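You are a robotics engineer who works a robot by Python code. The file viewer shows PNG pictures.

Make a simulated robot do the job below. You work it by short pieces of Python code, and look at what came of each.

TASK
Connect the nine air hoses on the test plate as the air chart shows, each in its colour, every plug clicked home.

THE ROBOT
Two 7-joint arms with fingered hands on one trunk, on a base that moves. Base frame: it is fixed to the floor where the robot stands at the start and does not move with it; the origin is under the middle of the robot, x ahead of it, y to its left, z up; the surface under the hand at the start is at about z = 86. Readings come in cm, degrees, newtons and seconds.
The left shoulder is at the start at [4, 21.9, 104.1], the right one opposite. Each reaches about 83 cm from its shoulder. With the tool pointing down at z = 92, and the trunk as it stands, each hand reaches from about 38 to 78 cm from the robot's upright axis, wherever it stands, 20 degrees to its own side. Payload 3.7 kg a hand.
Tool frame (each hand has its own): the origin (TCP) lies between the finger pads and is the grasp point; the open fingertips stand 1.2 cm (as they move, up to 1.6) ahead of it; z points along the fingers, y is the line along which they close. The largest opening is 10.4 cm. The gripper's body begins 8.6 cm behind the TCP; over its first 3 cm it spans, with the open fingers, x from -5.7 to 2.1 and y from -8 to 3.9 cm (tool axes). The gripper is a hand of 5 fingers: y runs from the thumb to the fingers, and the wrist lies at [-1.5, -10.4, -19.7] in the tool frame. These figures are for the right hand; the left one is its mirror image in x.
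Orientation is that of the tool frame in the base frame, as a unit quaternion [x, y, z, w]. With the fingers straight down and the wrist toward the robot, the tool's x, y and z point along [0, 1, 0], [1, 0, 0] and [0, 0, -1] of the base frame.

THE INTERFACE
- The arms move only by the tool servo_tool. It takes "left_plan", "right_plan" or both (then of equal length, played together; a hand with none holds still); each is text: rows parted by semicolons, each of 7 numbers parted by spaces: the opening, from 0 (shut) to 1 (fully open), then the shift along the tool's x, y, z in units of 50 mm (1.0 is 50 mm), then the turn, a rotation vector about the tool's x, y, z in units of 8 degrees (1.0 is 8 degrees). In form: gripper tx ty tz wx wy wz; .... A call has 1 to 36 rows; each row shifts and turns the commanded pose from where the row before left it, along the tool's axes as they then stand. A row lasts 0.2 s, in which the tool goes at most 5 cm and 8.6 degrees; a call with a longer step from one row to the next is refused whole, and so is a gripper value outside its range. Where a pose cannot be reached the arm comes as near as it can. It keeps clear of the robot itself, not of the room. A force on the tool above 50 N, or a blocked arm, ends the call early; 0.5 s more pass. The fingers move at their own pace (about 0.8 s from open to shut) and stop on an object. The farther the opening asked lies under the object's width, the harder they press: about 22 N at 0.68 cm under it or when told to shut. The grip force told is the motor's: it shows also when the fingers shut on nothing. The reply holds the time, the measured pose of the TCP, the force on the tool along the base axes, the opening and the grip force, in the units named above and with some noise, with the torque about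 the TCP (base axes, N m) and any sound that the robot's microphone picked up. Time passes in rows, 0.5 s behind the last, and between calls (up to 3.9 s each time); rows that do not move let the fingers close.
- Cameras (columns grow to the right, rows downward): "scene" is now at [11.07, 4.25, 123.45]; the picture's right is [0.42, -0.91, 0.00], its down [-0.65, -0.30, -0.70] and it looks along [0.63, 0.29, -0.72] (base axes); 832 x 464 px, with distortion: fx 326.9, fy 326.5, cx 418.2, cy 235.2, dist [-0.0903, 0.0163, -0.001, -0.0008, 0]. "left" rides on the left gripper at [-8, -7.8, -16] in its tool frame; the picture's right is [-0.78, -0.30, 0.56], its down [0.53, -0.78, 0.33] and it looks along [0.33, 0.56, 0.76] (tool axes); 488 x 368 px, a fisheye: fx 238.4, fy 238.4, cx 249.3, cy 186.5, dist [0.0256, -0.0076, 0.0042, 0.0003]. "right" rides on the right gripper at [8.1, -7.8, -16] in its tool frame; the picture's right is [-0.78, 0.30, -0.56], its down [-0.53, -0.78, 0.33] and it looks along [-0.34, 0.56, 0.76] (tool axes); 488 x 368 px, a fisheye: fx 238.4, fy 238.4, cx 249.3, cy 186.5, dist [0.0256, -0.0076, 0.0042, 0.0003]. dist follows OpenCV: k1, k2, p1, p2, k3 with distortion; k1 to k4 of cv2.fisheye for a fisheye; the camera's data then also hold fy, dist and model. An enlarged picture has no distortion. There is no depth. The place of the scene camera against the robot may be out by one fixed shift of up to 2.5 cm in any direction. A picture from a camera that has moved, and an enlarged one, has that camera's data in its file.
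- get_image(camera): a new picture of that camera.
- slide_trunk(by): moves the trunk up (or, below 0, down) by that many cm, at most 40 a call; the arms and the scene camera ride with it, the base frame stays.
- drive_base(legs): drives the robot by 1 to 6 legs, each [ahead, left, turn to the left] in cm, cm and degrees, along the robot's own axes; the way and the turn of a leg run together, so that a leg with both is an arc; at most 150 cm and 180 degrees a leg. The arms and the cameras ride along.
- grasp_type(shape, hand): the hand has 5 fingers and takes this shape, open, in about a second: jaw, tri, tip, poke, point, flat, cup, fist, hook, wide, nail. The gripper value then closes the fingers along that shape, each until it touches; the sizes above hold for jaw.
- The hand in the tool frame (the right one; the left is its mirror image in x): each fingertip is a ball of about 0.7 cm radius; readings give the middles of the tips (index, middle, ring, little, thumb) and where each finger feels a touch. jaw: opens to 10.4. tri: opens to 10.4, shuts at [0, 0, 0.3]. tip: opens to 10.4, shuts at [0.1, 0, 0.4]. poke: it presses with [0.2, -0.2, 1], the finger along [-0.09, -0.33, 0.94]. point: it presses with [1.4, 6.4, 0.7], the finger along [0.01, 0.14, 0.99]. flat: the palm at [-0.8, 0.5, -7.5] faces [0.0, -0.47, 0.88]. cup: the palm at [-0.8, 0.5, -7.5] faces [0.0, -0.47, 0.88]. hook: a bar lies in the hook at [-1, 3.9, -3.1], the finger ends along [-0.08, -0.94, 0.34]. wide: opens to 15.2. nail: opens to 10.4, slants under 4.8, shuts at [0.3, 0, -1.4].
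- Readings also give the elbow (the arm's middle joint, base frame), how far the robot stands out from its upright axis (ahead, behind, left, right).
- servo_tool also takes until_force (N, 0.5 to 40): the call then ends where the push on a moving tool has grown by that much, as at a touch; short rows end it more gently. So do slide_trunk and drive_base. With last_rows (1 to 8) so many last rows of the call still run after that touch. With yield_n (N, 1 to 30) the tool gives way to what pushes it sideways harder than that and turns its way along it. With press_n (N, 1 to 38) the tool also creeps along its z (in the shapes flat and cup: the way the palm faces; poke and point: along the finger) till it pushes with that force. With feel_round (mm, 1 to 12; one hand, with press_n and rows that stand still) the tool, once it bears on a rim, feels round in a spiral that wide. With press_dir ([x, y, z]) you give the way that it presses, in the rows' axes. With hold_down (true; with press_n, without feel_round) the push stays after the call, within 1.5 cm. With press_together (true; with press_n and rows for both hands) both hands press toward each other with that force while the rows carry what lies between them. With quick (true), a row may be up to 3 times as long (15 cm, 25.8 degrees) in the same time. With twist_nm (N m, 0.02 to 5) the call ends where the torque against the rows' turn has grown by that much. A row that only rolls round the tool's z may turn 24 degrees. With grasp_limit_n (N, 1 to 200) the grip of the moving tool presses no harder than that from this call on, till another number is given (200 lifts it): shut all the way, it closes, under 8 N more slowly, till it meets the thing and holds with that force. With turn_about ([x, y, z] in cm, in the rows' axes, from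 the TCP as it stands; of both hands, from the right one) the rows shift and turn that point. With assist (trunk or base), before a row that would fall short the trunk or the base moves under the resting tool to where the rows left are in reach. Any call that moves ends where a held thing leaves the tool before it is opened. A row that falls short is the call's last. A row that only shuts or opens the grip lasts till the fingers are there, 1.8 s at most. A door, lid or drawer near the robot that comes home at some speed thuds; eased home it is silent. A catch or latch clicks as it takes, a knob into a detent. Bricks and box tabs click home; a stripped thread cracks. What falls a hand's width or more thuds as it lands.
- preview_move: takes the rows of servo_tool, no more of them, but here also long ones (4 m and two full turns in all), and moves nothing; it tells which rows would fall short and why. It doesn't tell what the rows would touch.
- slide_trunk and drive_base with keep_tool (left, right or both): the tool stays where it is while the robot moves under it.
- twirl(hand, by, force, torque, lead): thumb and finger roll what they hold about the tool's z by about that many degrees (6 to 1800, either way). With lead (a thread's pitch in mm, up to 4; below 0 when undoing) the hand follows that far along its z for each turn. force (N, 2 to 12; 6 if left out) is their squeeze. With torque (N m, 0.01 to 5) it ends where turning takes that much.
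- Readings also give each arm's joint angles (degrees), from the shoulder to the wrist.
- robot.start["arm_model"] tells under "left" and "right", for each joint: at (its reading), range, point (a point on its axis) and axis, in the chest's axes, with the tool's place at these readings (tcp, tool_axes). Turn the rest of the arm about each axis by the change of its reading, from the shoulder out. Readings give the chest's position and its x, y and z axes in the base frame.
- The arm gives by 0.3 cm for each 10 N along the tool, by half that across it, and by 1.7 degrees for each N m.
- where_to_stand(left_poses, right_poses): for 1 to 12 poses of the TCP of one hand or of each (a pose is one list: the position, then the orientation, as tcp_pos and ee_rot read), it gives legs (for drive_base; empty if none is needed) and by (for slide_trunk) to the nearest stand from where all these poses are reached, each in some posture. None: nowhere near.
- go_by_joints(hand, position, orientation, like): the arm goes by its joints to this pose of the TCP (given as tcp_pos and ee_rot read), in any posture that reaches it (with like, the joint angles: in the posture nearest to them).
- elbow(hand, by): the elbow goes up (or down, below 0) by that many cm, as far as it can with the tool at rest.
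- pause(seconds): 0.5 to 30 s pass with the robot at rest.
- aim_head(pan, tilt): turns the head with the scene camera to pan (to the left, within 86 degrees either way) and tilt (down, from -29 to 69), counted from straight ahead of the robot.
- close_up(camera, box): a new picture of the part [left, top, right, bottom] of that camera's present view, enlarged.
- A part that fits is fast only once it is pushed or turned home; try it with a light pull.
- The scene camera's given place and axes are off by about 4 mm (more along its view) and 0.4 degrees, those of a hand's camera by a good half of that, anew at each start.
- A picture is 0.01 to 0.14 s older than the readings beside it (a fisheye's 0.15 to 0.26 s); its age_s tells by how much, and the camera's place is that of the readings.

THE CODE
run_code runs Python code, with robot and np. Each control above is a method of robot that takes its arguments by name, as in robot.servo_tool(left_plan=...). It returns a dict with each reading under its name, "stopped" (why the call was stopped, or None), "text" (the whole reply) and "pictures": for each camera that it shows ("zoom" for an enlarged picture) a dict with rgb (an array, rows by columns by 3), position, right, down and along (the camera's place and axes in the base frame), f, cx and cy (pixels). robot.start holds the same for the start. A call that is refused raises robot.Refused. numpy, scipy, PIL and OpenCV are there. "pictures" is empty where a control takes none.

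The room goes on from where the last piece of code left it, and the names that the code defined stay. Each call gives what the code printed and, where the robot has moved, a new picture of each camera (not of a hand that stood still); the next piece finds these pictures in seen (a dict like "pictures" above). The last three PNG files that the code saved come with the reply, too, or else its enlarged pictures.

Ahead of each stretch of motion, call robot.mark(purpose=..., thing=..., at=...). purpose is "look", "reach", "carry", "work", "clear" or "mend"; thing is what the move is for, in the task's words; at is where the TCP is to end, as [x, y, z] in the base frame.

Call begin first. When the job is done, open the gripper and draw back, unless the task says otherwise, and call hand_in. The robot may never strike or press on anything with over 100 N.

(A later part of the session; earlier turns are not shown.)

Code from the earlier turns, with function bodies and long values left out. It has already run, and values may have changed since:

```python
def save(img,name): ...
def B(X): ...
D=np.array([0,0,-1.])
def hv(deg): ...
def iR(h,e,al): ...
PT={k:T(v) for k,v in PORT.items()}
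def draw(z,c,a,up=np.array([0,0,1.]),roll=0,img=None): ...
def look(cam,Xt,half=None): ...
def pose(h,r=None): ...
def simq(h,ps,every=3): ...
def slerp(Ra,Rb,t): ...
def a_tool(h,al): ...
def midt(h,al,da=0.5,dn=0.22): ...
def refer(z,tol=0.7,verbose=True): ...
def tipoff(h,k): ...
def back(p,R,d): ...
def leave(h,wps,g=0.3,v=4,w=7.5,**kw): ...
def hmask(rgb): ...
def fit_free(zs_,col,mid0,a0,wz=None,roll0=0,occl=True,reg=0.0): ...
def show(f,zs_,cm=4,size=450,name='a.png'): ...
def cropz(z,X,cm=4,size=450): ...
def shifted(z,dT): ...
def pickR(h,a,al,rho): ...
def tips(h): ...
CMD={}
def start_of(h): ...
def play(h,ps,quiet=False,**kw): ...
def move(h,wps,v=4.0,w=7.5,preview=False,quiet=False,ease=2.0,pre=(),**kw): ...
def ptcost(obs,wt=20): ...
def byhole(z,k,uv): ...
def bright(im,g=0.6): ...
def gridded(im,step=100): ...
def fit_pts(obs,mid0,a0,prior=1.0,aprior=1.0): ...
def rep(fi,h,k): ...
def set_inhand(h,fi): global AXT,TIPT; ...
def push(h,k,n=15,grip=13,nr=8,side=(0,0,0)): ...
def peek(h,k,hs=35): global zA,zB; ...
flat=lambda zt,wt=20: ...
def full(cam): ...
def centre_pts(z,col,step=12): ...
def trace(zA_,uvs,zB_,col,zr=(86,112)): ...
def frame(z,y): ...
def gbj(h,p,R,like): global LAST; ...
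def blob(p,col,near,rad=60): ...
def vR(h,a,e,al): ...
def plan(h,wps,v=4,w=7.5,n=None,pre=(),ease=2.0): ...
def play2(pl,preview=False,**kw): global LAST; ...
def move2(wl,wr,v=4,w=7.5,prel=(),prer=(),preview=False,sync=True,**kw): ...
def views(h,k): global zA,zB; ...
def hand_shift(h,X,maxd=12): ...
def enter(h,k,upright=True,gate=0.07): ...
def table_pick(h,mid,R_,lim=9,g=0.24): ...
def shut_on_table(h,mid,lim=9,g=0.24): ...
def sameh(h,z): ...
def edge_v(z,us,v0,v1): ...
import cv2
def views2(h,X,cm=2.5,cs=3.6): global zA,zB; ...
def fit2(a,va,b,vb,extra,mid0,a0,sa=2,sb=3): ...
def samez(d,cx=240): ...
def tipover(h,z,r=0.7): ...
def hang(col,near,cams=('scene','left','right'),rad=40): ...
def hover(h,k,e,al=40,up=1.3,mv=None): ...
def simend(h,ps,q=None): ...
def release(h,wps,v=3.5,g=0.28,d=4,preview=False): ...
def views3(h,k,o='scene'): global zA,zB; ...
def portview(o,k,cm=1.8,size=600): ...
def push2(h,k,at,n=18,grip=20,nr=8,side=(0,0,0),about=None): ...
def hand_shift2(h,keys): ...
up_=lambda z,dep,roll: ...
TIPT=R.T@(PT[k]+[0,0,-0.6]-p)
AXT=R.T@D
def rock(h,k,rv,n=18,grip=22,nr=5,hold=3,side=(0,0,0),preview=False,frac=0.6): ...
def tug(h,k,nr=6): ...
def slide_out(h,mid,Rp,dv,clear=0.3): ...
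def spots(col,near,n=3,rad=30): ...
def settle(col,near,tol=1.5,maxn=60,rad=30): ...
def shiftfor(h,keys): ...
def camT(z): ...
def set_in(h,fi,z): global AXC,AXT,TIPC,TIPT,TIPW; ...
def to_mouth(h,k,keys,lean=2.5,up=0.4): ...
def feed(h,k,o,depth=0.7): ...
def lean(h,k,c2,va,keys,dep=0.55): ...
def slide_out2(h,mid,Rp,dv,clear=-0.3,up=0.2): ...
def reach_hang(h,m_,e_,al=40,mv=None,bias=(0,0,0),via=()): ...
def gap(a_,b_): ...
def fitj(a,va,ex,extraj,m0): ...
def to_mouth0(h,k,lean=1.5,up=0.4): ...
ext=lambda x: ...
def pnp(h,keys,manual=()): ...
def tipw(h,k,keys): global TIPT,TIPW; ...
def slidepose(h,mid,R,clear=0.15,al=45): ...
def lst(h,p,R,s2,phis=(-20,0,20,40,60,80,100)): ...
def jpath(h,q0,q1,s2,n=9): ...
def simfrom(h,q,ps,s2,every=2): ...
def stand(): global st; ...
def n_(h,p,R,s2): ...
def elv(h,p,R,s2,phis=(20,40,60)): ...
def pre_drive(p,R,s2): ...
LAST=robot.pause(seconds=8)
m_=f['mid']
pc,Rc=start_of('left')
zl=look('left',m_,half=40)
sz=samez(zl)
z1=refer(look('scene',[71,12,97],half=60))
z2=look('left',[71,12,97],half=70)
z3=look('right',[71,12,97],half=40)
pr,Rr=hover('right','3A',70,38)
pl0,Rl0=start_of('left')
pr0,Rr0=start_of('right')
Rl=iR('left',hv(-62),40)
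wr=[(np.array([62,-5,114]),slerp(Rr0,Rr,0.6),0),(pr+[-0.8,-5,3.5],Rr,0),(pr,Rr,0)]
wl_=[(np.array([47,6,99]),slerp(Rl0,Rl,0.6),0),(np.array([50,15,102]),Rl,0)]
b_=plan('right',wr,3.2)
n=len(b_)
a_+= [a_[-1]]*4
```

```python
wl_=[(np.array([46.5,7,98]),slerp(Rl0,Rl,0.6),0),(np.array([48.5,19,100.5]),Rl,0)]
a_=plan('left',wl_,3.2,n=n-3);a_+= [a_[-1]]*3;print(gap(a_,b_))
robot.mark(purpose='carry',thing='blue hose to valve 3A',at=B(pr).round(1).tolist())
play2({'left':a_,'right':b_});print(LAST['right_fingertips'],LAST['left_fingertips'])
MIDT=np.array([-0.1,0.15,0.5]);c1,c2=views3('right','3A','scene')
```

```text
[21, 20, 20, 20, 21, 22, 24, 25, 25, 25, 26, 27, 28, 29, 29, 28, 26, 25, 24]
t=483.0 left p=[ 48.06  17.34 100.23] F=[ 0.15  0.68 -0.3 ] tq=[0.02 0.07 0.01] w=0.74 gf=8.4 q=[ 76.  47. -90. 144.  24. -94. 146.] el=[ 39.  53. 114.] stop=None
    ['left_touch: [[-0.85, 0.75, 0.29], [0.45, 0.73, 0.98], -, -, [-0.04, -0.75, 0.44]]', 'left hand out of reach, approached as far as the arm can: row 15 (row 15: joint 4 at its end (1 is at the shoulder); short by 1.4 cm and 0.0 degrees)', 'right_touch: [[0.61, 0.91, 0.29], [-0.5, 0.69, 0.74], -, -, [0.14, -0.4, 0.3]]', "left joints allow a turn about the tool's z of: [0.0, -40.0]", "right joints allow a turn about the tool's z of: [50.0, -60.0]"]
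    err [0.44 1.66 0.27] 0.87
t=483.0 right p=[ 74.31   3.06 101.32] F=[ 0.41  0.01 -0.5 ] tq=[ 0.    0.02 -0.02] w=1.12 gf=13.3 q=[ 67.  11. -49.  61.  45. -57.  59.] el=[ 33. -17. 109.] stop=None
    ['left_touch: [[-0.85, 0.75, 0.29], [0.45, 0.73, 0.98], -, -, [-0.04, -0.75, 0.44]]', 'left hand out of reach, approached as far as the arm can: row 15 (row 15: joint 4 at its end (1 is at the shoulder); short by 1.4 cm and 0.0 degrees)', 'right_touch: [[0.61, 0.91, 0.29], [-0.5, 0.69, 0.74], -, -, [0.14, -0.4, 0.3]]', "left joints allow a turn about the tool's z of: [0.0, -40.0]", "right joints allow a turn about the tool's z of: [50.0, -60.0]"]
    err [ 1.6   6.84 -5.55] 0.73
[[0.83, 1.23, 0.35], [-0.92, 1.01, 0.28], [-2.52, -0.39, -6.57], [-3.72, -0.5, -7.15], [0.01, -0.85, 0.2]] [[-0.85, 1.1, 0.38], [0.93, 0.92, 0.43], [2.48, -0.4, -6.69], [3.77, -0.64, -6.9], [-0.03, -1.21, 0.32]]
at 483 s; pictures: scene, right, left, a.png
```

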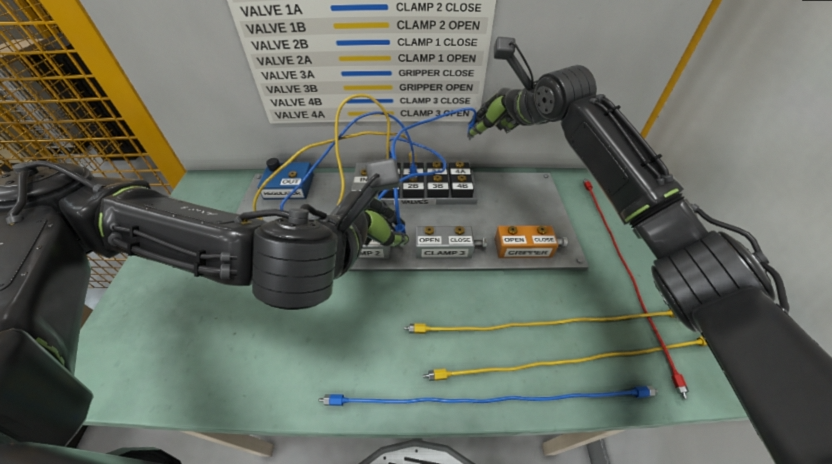

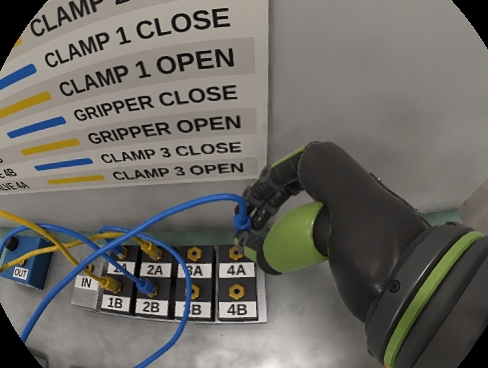

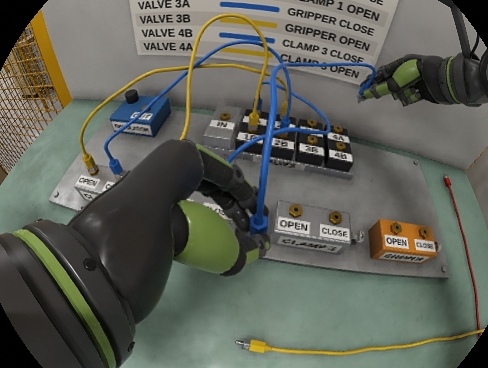

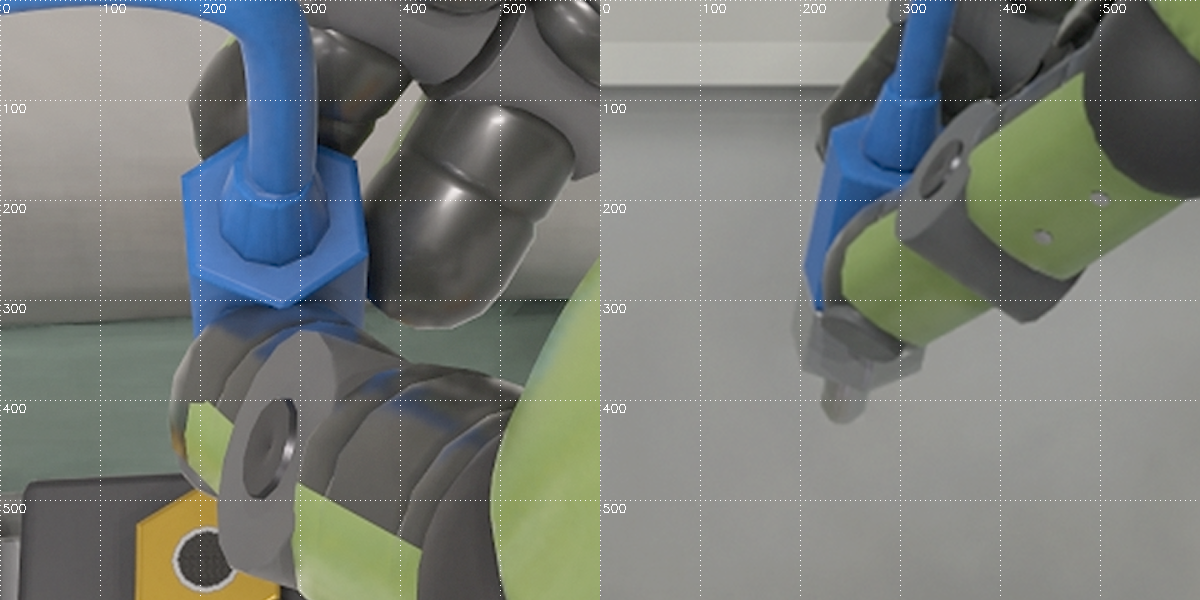

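```python
CMD.clear();p,R=pose('right');m0=p+R@MIDT
fx=pnp('right',['3A','4A','4B','3B','IN']);c1s=fx(c1)
zs_=refer(look('scene',[74,6,96],half=60));
# the scene crop gets the same correction as this referenced picture
c2s=cropz(zs_,B(m0+[0,0,-0.5]),3.6,600)
va=[(183,177),(190,262),(281,307),(367,254),(358,163),None]
fh=fit2(c1s,va,None,[],[(c1s,None,0,(192,330),3)],m0,D);rep(fh,'right','3A')
fi=fit2(c1s,va,c2,[(232,127),(234,168)],[(c2,0.85,None,(243,402),3)],m0,D);rep(fi,'right','3A')
save(np.hstack([draw(z,fi['c'],fi['a'],fi['up'],fi['roll'],bright(z['rgb'],.7)) for z in (c1s,c2,c2s)]),'a.png')
```

```text
pnp ['3A', '4B'] shift [ 0.08  0.05 -0.03] rot [ 0.07 -0.09 -0.02] rest [0.02, 0.02]
refer ['3A', '4A', '3B', '4B'] shift [-0.02 -0.02 -0.02] rest 0.01
cost 2.5 axis [-0.02  0.07 -1.  ] | tool mid [0.19 0.21 0.63] axis [-0.57 -0.04  0.82] | tip-port [-1.34 -6.43  6.98]
cost 12.7 axis [ 0.08  0.05 -1.  ] | tool mid [0.14 0.43 0.8 ] axis [-0.55  0.06  0.83] | tip-port [-0.87 -6.48  6.82]
at 483 s; pictures: a.png
```

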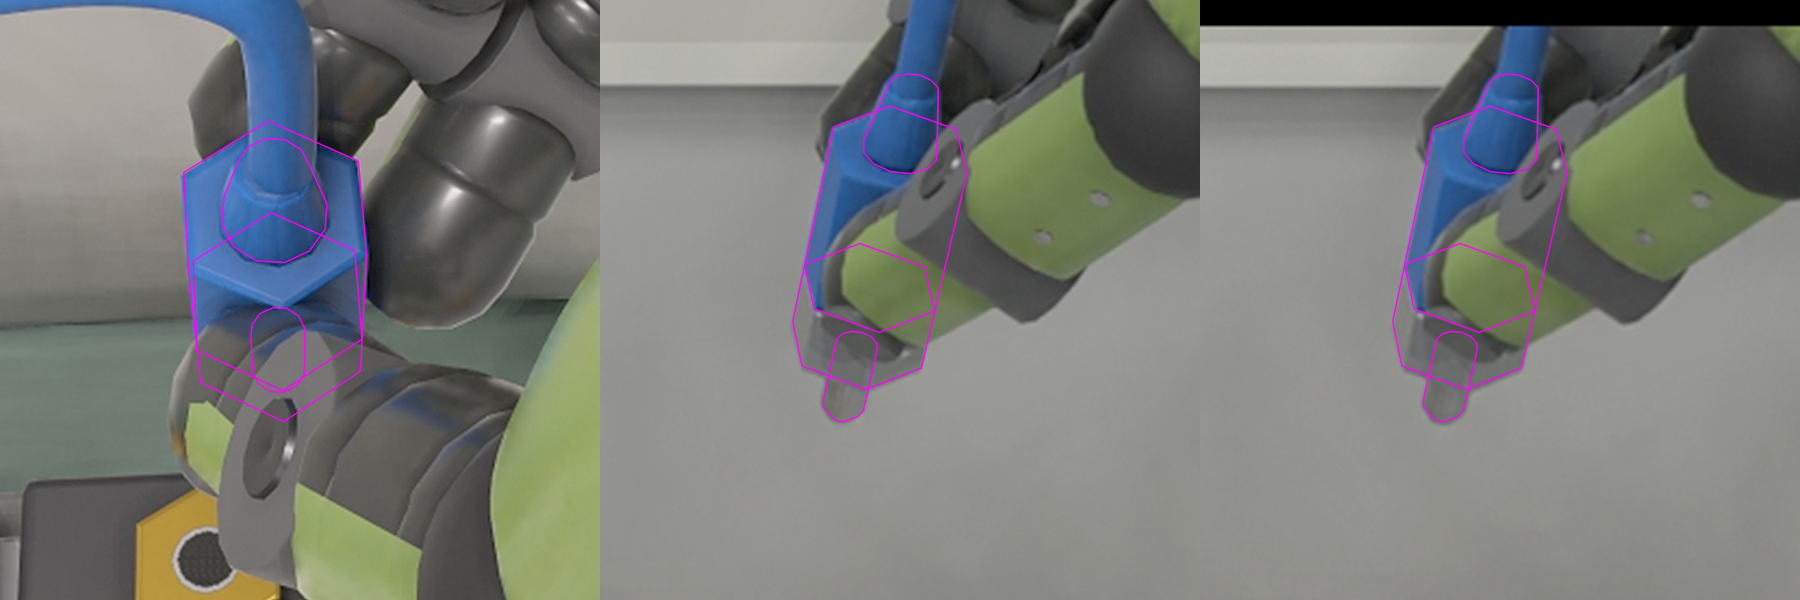

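```python
set_in('right',fi,c1s);p,R=pose('right')
mv=R.T@(fi['mid']-p);pr,Rr=hover('right','3A',70,34,up=1.1,mv=mv)
robot.mark(purpose='carry',thing='blue hose to valve 3A',at=B(pr).round(1).tolist())
move('right',[(pr+[-0.1,-2.6,1.2],Rr,0),(pr,Rr,0)],v=2);print(tipoff('right','3A'))
MIDT=mv.copy();c1,c2=views3('right','3A','scene')
zl=refer(look('left',PT['3A']+[0,0,2],half=30));c3=cropz(zl,B(PT['3A']+[0,0,2.5]),3.6,600);save(gridded(bright(c3['rgb'],.7)),'b.png')
```

```text
t=485.5 right p=[75.3   9.61 95.46] F=[ 0.54  0.6  -0.3 ] tq=[0.01 0.05 0.02] w=0.91 gf=13.4 q=[ 67.   0. -55.  50.  38. -51.  64.] el=[ 35. -11. 108.] stop=None
    ['left_touch: [[-0.72, 0.65, 0.23], [0.5, 0.63, 0.99], -, -, [-0.13, -0.77, 0.43]]', 'right_touch: [[0.64, 0.99, 0.3], [-0.54, 0.68, 0.85], -, -, [0.25, -0.45, 0.35]]', "right joints allow a turn about the tool's z of: [40.0, -30.0]"]
    err [0.09 0.09 0.19] 0.15
[ 0.05 -0.12  0.92]
refer ['3A', '4A', '3B', '4B'] shift [-0.02 -0.03 -0.02] rest 0.01
refer ['3A', '4A', '3B'] shift [0.01 0.01 0.  ] rest 0.01
at 486 s; pictures: scene, right, a.png, b.png
```

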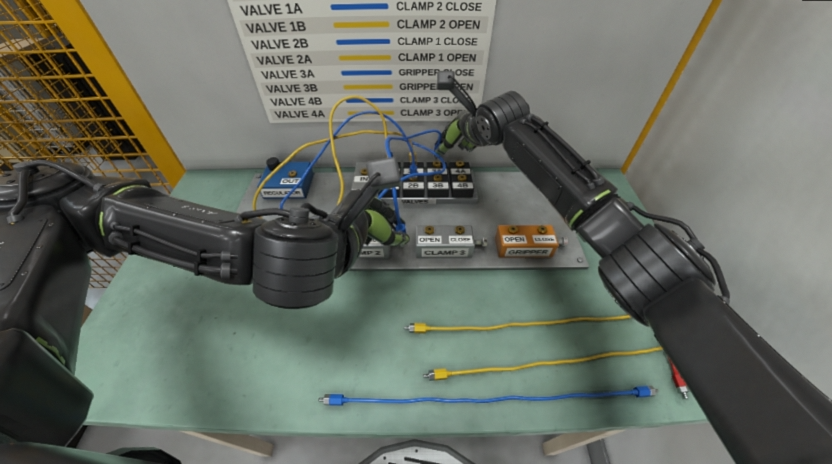

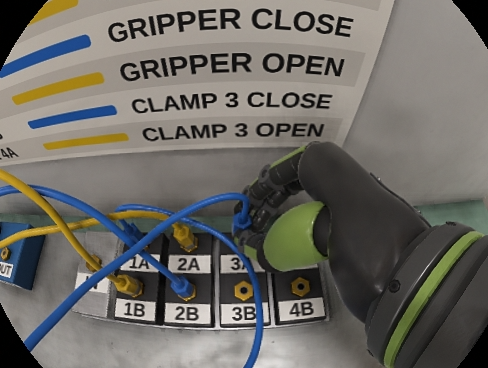

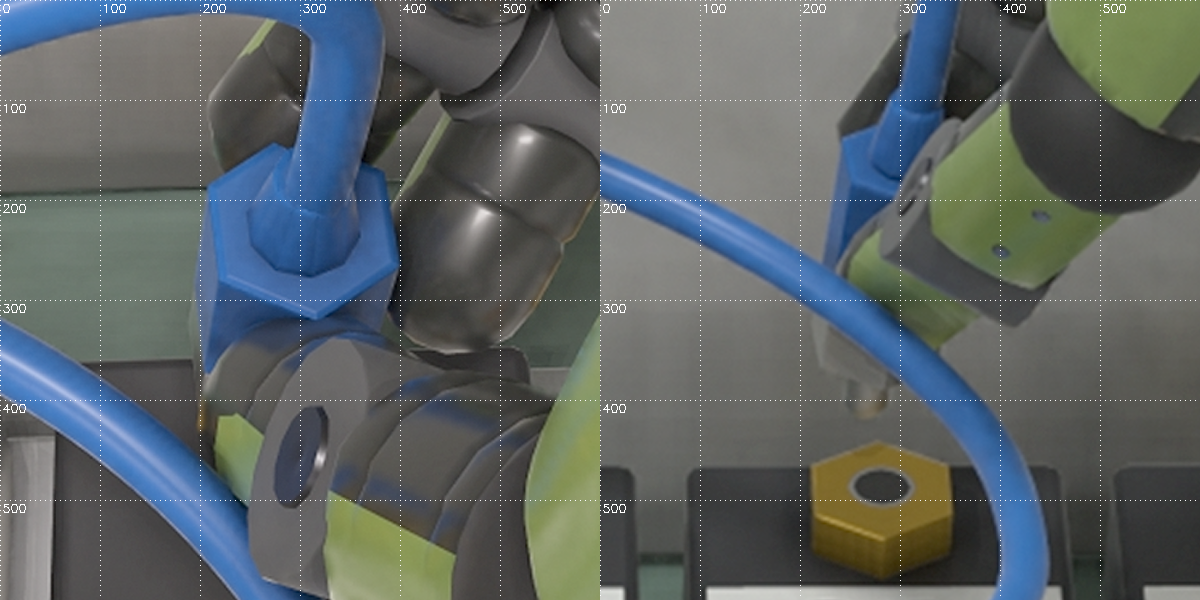

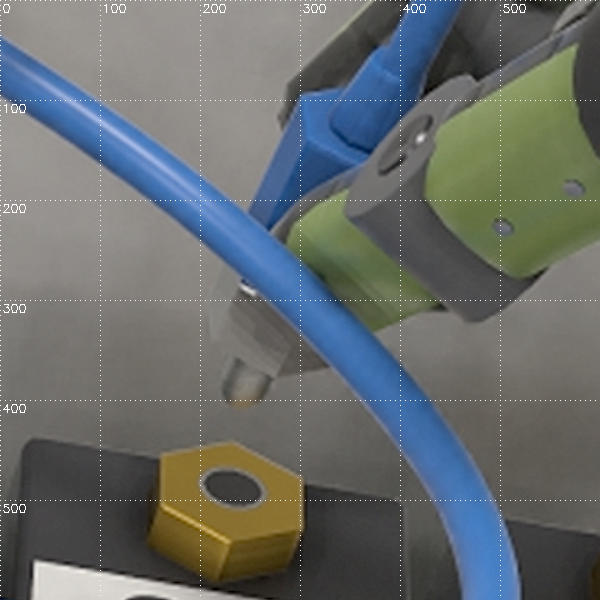

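```python
p,R=pose('right');m0=p+R@MIDT
fx=pnp('right',['4B','3B','IN']);c1s=fx(c1)
va=[(209,186),(219,283),(316,319),(398,267),(381,168),(277,144)]
fh=fit2(c1s,va,None,[],[(c1s,-0.78,1*-1,(208,372),4)],m0,D);rep(fh,'right','3A')
fi=fit2(c1s,va,c2,[(241,137),(248,179)],[(c2,0.85,None,(267,402),2),(c3,0.85,None,(243,386),2)],m0,D);rep(fi,'right','3A')
save(np.hstack([draw(z,fi['c'],fi['a'],fi['up'],fi['roll'],bright(z['rgb'],.7)) for z in (c1s,c2,c3)]),'a.png')
```

```text
pnp ['4B', '3B'] shift [ 0.13  0.04 -0.05] rot [ 0.11 -0.14  0.03] rest [0.02, 0.02]
cost 24.9 axis [ 0.02  0.09 -1.  ] | tool mid [0.36 0.56 0.92] axis [-0.48 -0.01  0.88] | tip-port [0.17 0.31 0.94]
cost 32.6 axis [ 0.03  0.07 -1.  ] | tool mid [0.36 0.55 0.86] axis [-0.49  0.01  0.87] | tip-port [0.18 0.24 0.99]
at 486 s; pictures: a.png
```

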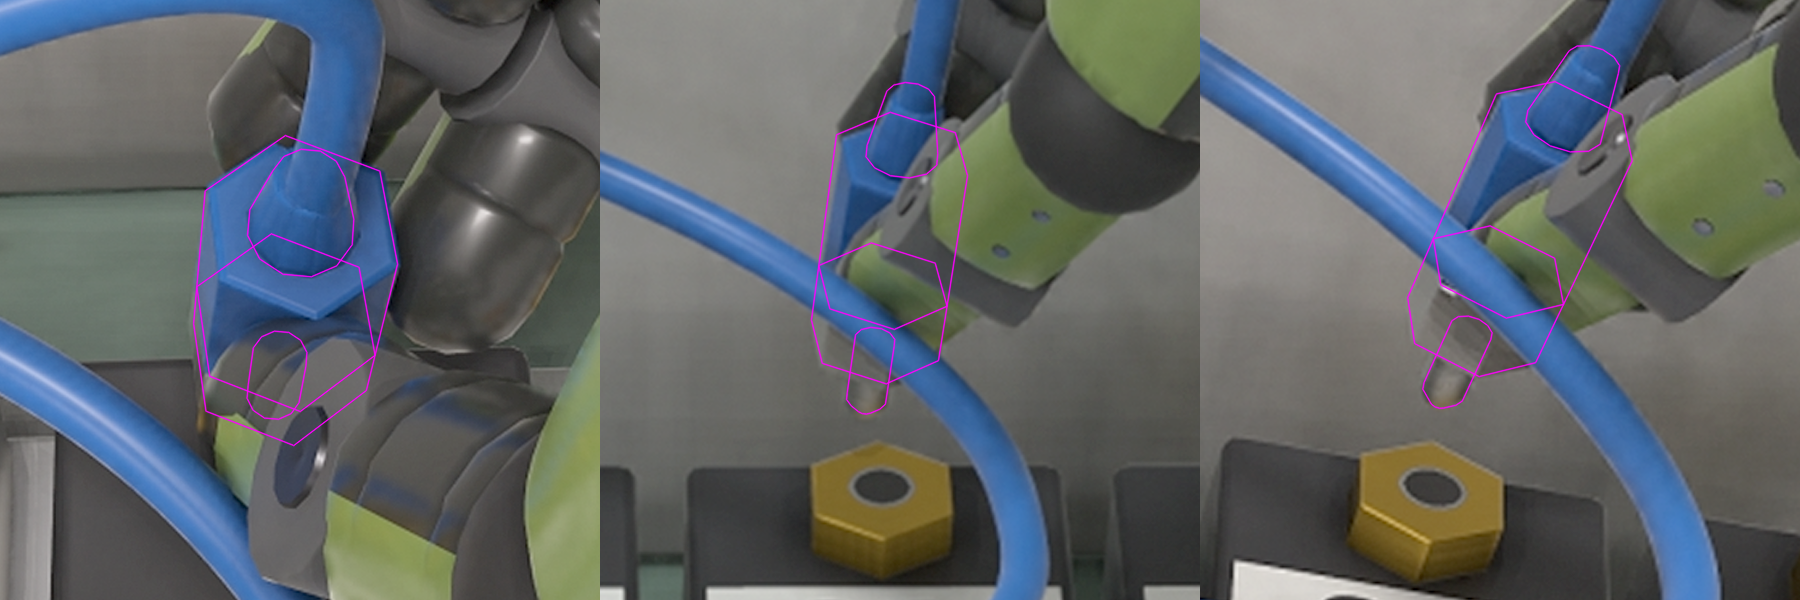

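```python
va[5]=None
fi=fit2(c1s,va,c2,[(241,137),(248,179)],[(c2,0.85,None,(267,402),2),(c3,0.85,None,(243,386),2),(c1s,-0.78,-1,(208,372),5)],m0,D);rep(fi,'right','3A')
set_in('right',fi,c1s);o=to_mouth('right','3A',['4B','3B','IN'],lean=1.5)
MIDT=TIPT-2.3*AXT;c1,c2=views3('right','3A','scene')
zl=refer(look('left',PT['3A']+[0,0,2],half=30));c3=cropz(zl,B(PT['3A']+[0,0,2.5]),3.6,600);save(gridded(bright(c3['rgb'],.7)),'b.png')
```

```text
cost 10.9 axis [ 0.05  0.07 -1.  ] | tool mid [0.34 0.6  0.9 ] axis [-0.49  0.02  0.87] | tip-port [0.26 0.23 0.95]
pnp ['4B', '3B', 'IN'] shift [ 0.12  0.04 -0.13] rot [ 0.11 -0.1  -0.4 ] rest [0.02, 0.03, 0.03]
at the mouth [-0.08 -0.17  0.34]
refer ['4A', '3B', '4B'] shift [-0.03  0.02 -0.03] rest 0.11
refer ['3A', '4A', '3B'] shift [0.01 0.02 0.  ] rest 0.01
at 487 s; pictures: scene, right, a.png, b.png
```

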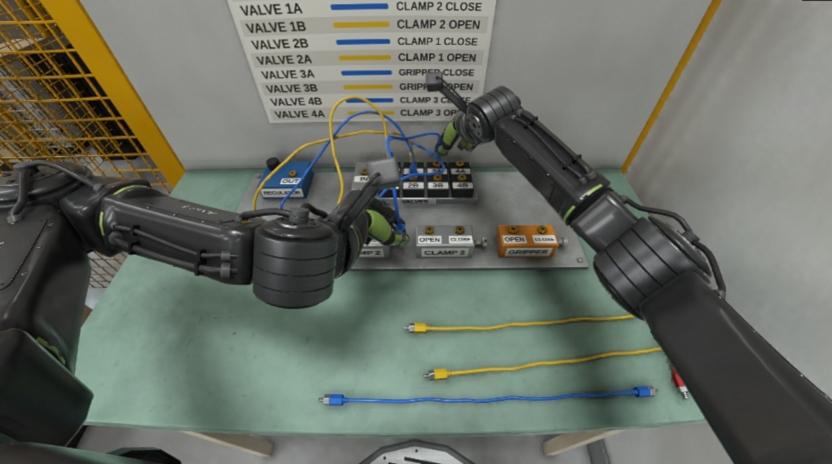

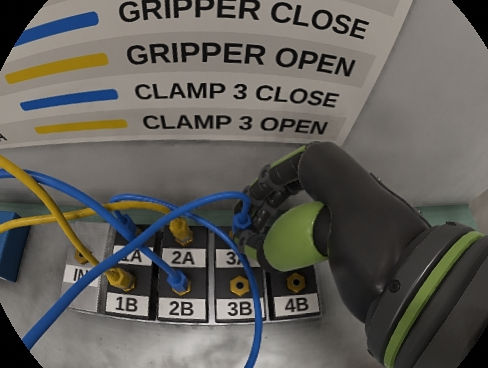

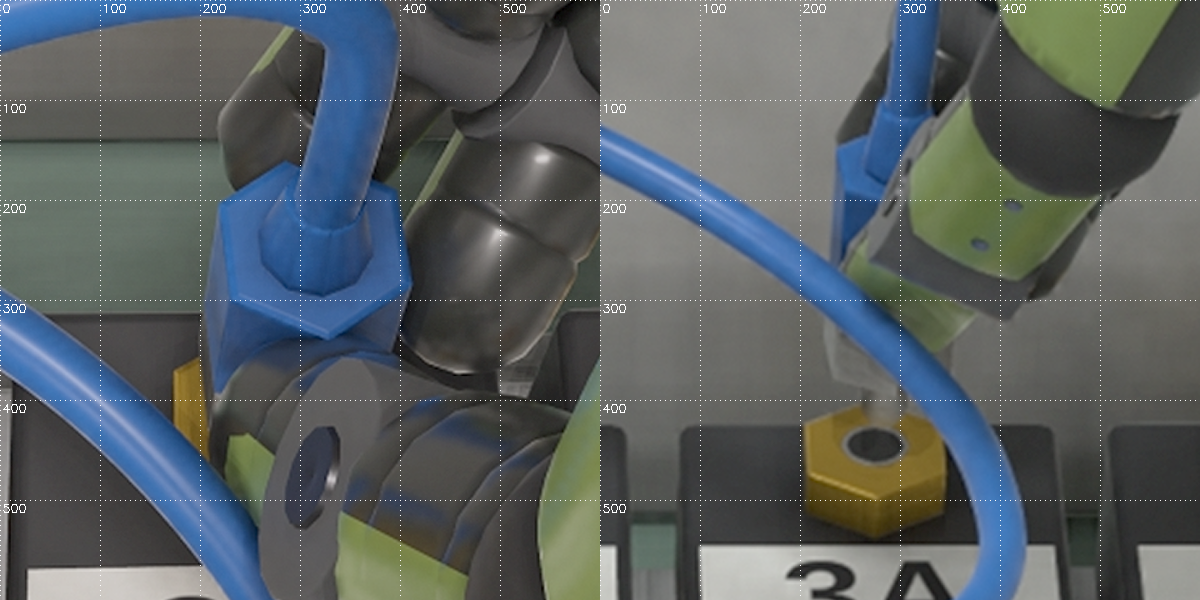

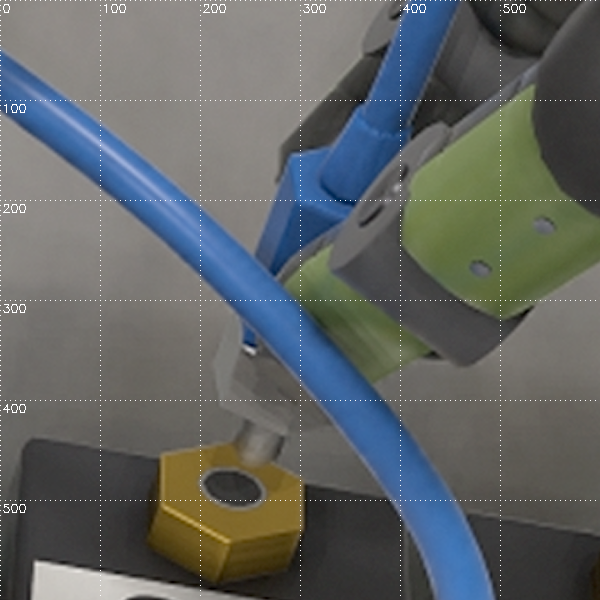

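```python
feed('right','3A',np.array([-0.04,-0.12,0.36]))
o=tipoff('right','3A')
if o[2]<-0.1:
    sn=push('right','3A',n=14);print('snap',sn)
```

```text
t=488.3 right p=[75.17  9.87 94.53] F=[ 0.73 -1.8   0.4 ] tq=[-0.05 -0.02  0.  ] w=0.91 gf=13.3 q=[ 69.  -1. -60.  48.  37. -53.  66.] el=[ 35. -10. 109.] stop=stopped in row 5 (right hand): the force on the tool changed by as much as was asked; the commanded pose now lies on the row's line, as far along as the tool got
    ['left_touch: [[-0.72, 0.58, 0.3], [0.5, 0.65, 0.93], -, -, [-0.1, -0.76, 0.45]]', 'right_touch: [[0.64, 1.06, 0.35], [-0.46, 0.83, 0.89], -, -, [0.19, -0.43, 0.34]]', "right joints allow a turn about the tool's z of: [30.0, -30.0]", "stopped in row 5 (right hand): the force on the tool changed by as much as was asked; the commanded pose now lies on the row's line, as far along as the tool got"]
    err [ 0.06 -0.04 -0.42] 0.45
tip-port [ 0.07  0.2  -0.29]
t=490.5 right p=[75.14  9.76 93.51] F=[ 1.2  -2.93  9.  ] tq=[-0.01 -0.07 -0.02] w=0.94 gf=13.0 q=[ 68.  -2. -60.  46.  37. -51.  66.] el=[ 35. -10. 109.] stop=None
    ['left_mean force: [-0.2, -0.13, -0.2]', 'left_touch: [[-0.82, 0.69, 0.29], [0.52, 0.51, 1.04], -, -, [-0.29, -0.68, 0.36]]', 'right_mean force: [1.48, -2.83, 8.6]', 'right_touch: [[0.7, 0.99, 0.38], [-0.47, 0.72, 0.82], -, -, [0.15, -0.48, 0.28]]', "right joints allow a turn about the tool's z of: [30.0, -30.0]", 'heard: snap']
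    err [0.04 0.12 1.02] 0.65
tip-port [ 0.07  0.09 -1.3 ] [[0.89, 1.31, 0.46], [-0.81, 0.98, 0.18], [-2.52, -0.39, -6.57], [-3.72, -0.5, -7.15], [0.09, -0.81, 0.22]]
snap True
at 491 s; pictures: scene, right
```

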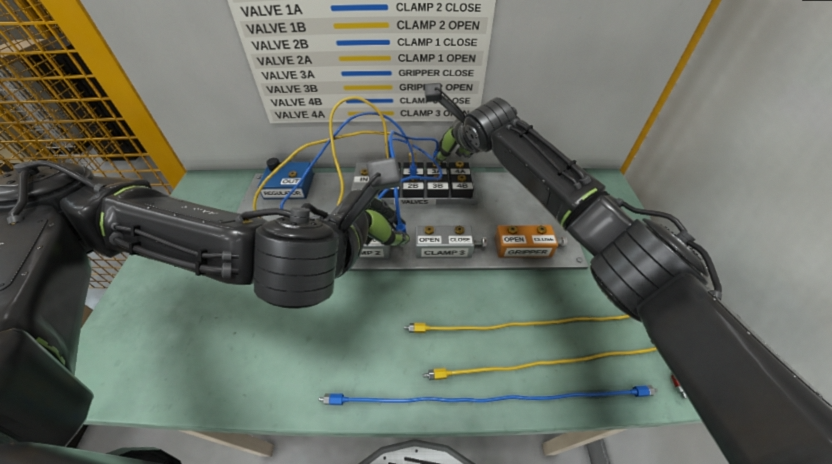

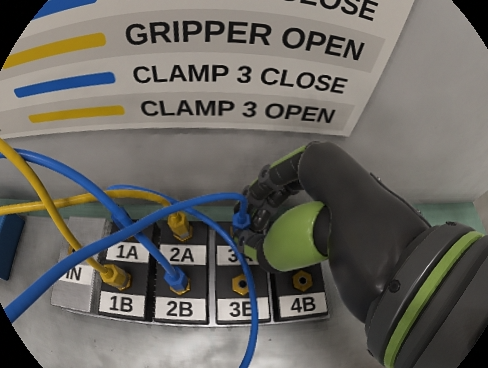

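```python
Fz=tug('right','3A',5);print('pull',Fz)
p,R=pose('right');Rw=iR('right',hv(70),36)
wr=[(back(p,R,4),R,0.26),(np.array([71.5,-4,100]),R,0.28),(np.array([62.5,-22,99]),Rw,0.3)]
CMD.pop('right',None)
b_=plan('right',wr,3.5,pre=(0.26,0.26))
pl,Rl=hover('left','GC',-58,36,up=1.3);pl0,Rl0=start_of('left')
wl_=[(np.array([52.5,2,100]),slerp(Rl0,Rl,0.6),0),(pl+[-0.3,1.5,1.5],Rl,0),(pl,Rl,0)]
a_=plan('left',wl_,3.0);a_=[(pl0,Rl0,0)]*9+a_;N=max(len(a_),len(b_));b_+=[b_[-1]]*(N-len(b_))
print(gap(a_,b_));simq('right',b_);simq('left',a_);play2({'left':a_,'right':b_},True)
```

```text
t=491.7 right p=[75.24  9.73 93.76] F=[ 3.15 -1.51 -3.7 ] tq=[-0.06  0.04 -0.02] w=0.92 gf=13.1 q=[ 69.  -1. -60.  47.  37. -52.  66.] el=[ 35. -10. 109.] stop=None
    ['left_mean force: [0.04, 0.19, -0.52]', 'left_touch: [[-0.78, 0.71, 0.27], [0.58, 0.6, 1.11], -, -, [-0.19, -0.64, 0.46]]', 'right_mean force: [1.93, -2.08, -0.49]', 'right_touch: [[0.66, 1.04, 0.31], [-0.47, 0.79, 0.9], -, -, [0.19, -0.28, 0.29]]', "right joints allow a turn about the tool's z of: [30.0, -30.0]"]
    err [-0.11  0.02 -0.25] 1.01
tip-port [ 0.12  0.05 -1.06]
pull -3.7
[21, 21, 22, 23, 26, 27, 28, 30, 32, 33, 33, 32, 31, 29, 27, 24, 21, 18, 15, 13, 13]
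0 True [ 69.  -2. -60.  46.  37. -52.  66.] [ 35. -10. 109.]
3 True [ 70.   2. -59.  52.  38. -57.  66.] [ 35. -12. 109.]
6 True [ 69.  16. -55.  66.  45. -62.  61.] [ 33. -20. 109.]
9 True [ 64.  30. -50.  75.  54. -61.  54.] [ 28. -26. 108.]
12 True [ 57.  44. -43.  81.  67. -57.  44.] [ 22. -32. 108.]
15 True [ 54.  49. -41.  81.  72. -56.  40.] [ 20. -33. 108.]
18 True [ 54.  49. -41.  81.  72. -56.  40.] [ 20. -33. 108.]
20 True [ 54.  49. -41.  81.  72. -56.  40.] [ 20. -33. 108.]
0 False [ 77.  47. -89. 143.  26. -94. 145.] [ 39.  53. 114.]
1 False [ 77.  47. -89. 143.  26. -94. 145.] [ 39.  53. 114.]
2 False [ 77.  47. -89. 143.  25. -94. 145.] [ 39.  53. 114.]
3 False [ 76.  47. -89. 143.  25. -94. 145.] [ 39.  53. 114.]
4 False [ 76.  47. -89. 143.  25. -94. 145.] [ 39.  53. 114.]
5 False [ 76.  47. -89. 143.  25. -94. 145.] [ 39.  53. 114.]
6 False [ 76.  47. -89. 143.  25. -94. 145.] [ 39.  53. 114.]
7 False [ 76.  47. -89. 143.  25. -94. 145.] [ 39.  53. 114.]
8 False [ 76.  47. -89. 143.  25. -94. 144.] [ 39.  53. 114.]
9 False [ 76.  45. -89. 143.  25. -95. 145.] [ 40.  53. 113.]
12 True [  77.   28.  -88.  130.   27. -101.  146.] [ 43.  44. 113.]
15 True [  78.   13.  -87.  112.   29. -100.  145.] [ 45.  35. 113.]
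18 True [ 78.  -1. -89.  89.  28. -94. 142.] [ 43.  28. 112.]
20 True [ 76.  -5. -90.  83.  26. -91. 142.] [ 43.  26. 112.]
21 rows ['every row is in reach']
at 492 s; pictures: scene
```

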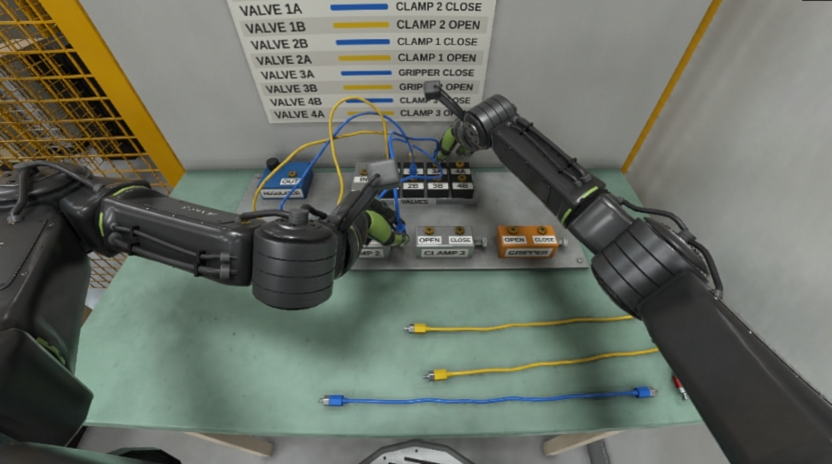

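```python
wr[-1]=(np.array([62,-24,99]),Rw,0.3);b_=plan('right',wr,3.5,pre=(0.26,0.26))
a_=plan('left',wl_,3.0,n=len(b_)+3,ease=5);b_+=[b_[-1]]*3;print(gap(a_,b_))
robot.mark(purpose='carry',thing='blue hose to gripper close',at=B(pl).round(1).tolist())
play2({'left':a_,'right':b_});print(LAST['left_fingertips'])
MIDT=np.array([0.1,0.0,0.55]);c1,c2=views3('left','GC','right')
```

```text
[21, 21, 21, 21, 22, 23, 22, 22, 21, 20, 19, 18, 17, 17, 16, 16, 15, 15, 15]
t=497.4 left p=[56.24 -8.61 95.81] F=[ 0.51 -0.01 -0.4 ] tq=[-0.01  0.01  0.  ] w=0.69 gf=8.7 q=[ 76.  -4. -90.  83.  26. -91. 142.] el=[ 42.  26. 112.] stop=None
    ['left_touch: [[-0.81, 0.79, 0.33], [0.56, 0.67, 1.02], -, -, [-0.22, -0.68, 0.39]]', "left joints allow a turn about the tool's z of: [360.0, -70.0]", "right joints allow a turn about the tool's z of: [100.0, -70.0]"]
    err [ 0.05 -0.03 -0.03] 0.25
t=497.4 right p=[ 61.96 -24.06  98.99] F=[ 0.21 -1.38  0.6 ] tq=[ 0.01 -0.05  0.01] w=3.11 gf=0.2 q=[ 53.  50. -39.  80.  74. -56.  36.] el=[ 19. -33. 107.] stop=None
    ['left_touch: [[-0.81, 0.79, 0.33], [0.56, 0.67, 1.02], -, -, [-0.22, -0.68, 0.39]]', "left joints allow a turn about the tool's z of: [360.0, -70.0]", "right joints allow a turn about the tool's z of: [100.0, -70.0]"]
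    err [0.04 0.06 0.01] 0.57
[[-0.88, 1.08, 0.37], [0.86, 0.83, 0.38], [2.48, -0.4, -6.69], [3.77, -0.64, -6.9], [-0.05, -1.23, 0.35]]
refer ['GO'] shift [ 0.09 -0.15 -0.12] rest 0.0
at 497 s; pictures: scene, right, left, a.png
```

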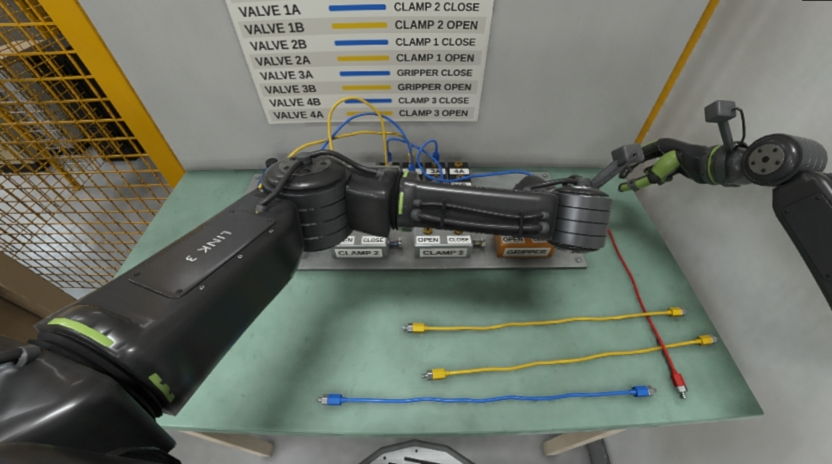

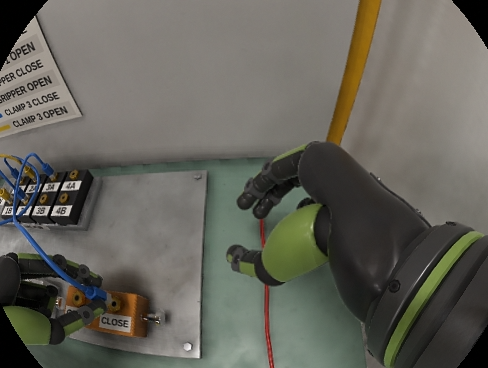

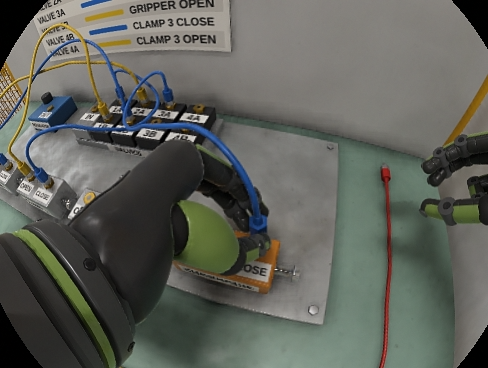

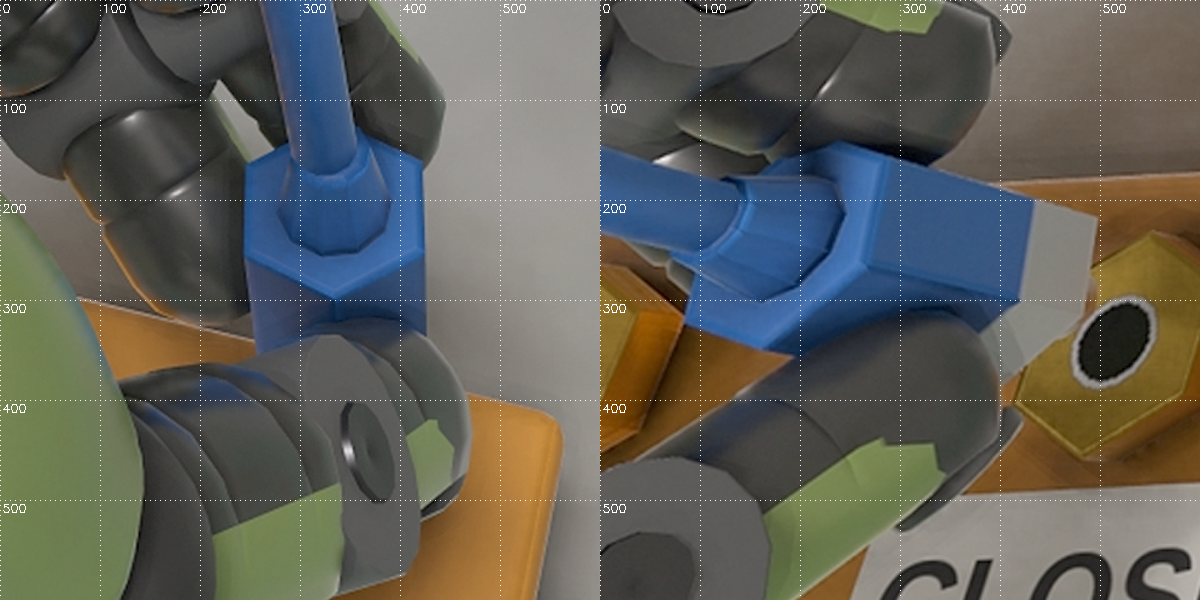

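```python
p,R=pose('left');m0=p+R@MIDT
fx=pnp('left',['4A','3B','C3O','C3C','GO']);c1s=fx(c1);c2s=byhole(c2,'GC',(514,342))
vb=[(87,325),(165,350),(263,262),(287,156)]
exb=[(c2s,-0.78,-2,(418,301),2),(c2s,-0.78,-3,(434,200),2),(c2s,0,-2,(483,315),3),(c2s,0,-3,(497,216),3)]
fb=fit2(c2s,vb,None,[],exb,m0,D);rep(fb,'left','GC')
va=[(245,163),(246,255),(335,298),(424,254),(422,162)]
fh=fit2(c1s,va,None,[],[(c1s,None,-1,(256,350),2),(c1s,None,-3,(426,330),2)],m0,D);rep(fh,'left','GC')
fi=fit2(c2s,vb,c1s,va,exb,m0,D,sb=4);rep(fi,'left','GC')
save(np.hstack([draw(z,fi['c'],fi['a'],fi['up'],fi['roll'],bright(z['rgb'],.7)) for z in (c1s,c2s)]),'a.png')
```

```text
pnp ['4A'] shift [ 0.01 -0.06 -0.03] rot [-0.13  0.02 -0.12] rest [0.0]
hole shift [ 0.01 -0.02 -0.01]
cost 5.6 axis [-0.05 -0.09 -0.99] | tool mid [-0.15  0.02  0.77] axis [ 0.54 -0.09  0.84] | tip-port [ 0.12 -0.42  1.32]
cost 2.2 axis [-0.02 -0.08 -1.  ] | tool mid [-0.32 -0.15  0.64] axis [ 0.54 -0.06  0.84] | tip-port [ 0.06 -0.52  1.52]
cost 24.5 axis [-0.04 -0.08 -1.  ] | tool mid [-0.29 -0.06  0.7 ] axis [ 0.55 -0.07  0.83] | tip-port [ 0.12 -0.48  1.45]
at 497 s; pictures: a.png
```

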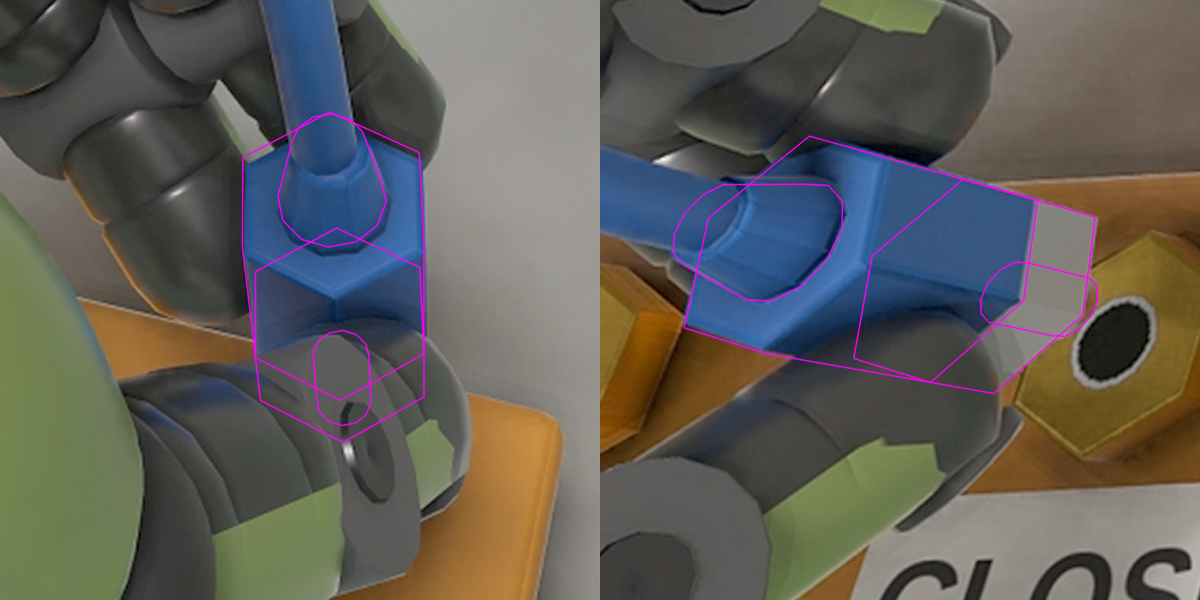

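```python
set_in('left',fi,c1s);to_mouth0('left','GC',lean=1.5)
MIDT=TIPT-2.3*AXT;c1,c2=views3('left','GC','right')
```

```text
t=498.6 left p=[55.92 -8.3  94.9 ] F=[ 0.47  0.72 -1.4 ] tq=[ 0.01 -0.    0.03] w=0.69 gf=9.1 q=[ 75.  -6. -92.  82.  23. -94. 140.] el=[ 42.  25. 111.] stop=None
    ['left_touch: [[-0.73, 0.67, 0.35], [0.53, 0.6, 0.98], -, -, [-0.24, -0.7, 0.43]]', "left joints allow a turn about the tool's z of: [320.0, -70.0]"]
    err [ 0.1  -0.1  -0.13] 0.41
[-0.04  0.08  0.5 ]
refer ['GO'] shift [ 0.08 -0.08 -0.06] rest 0.0
at 499 s; pictures: scene, left, a.png
```

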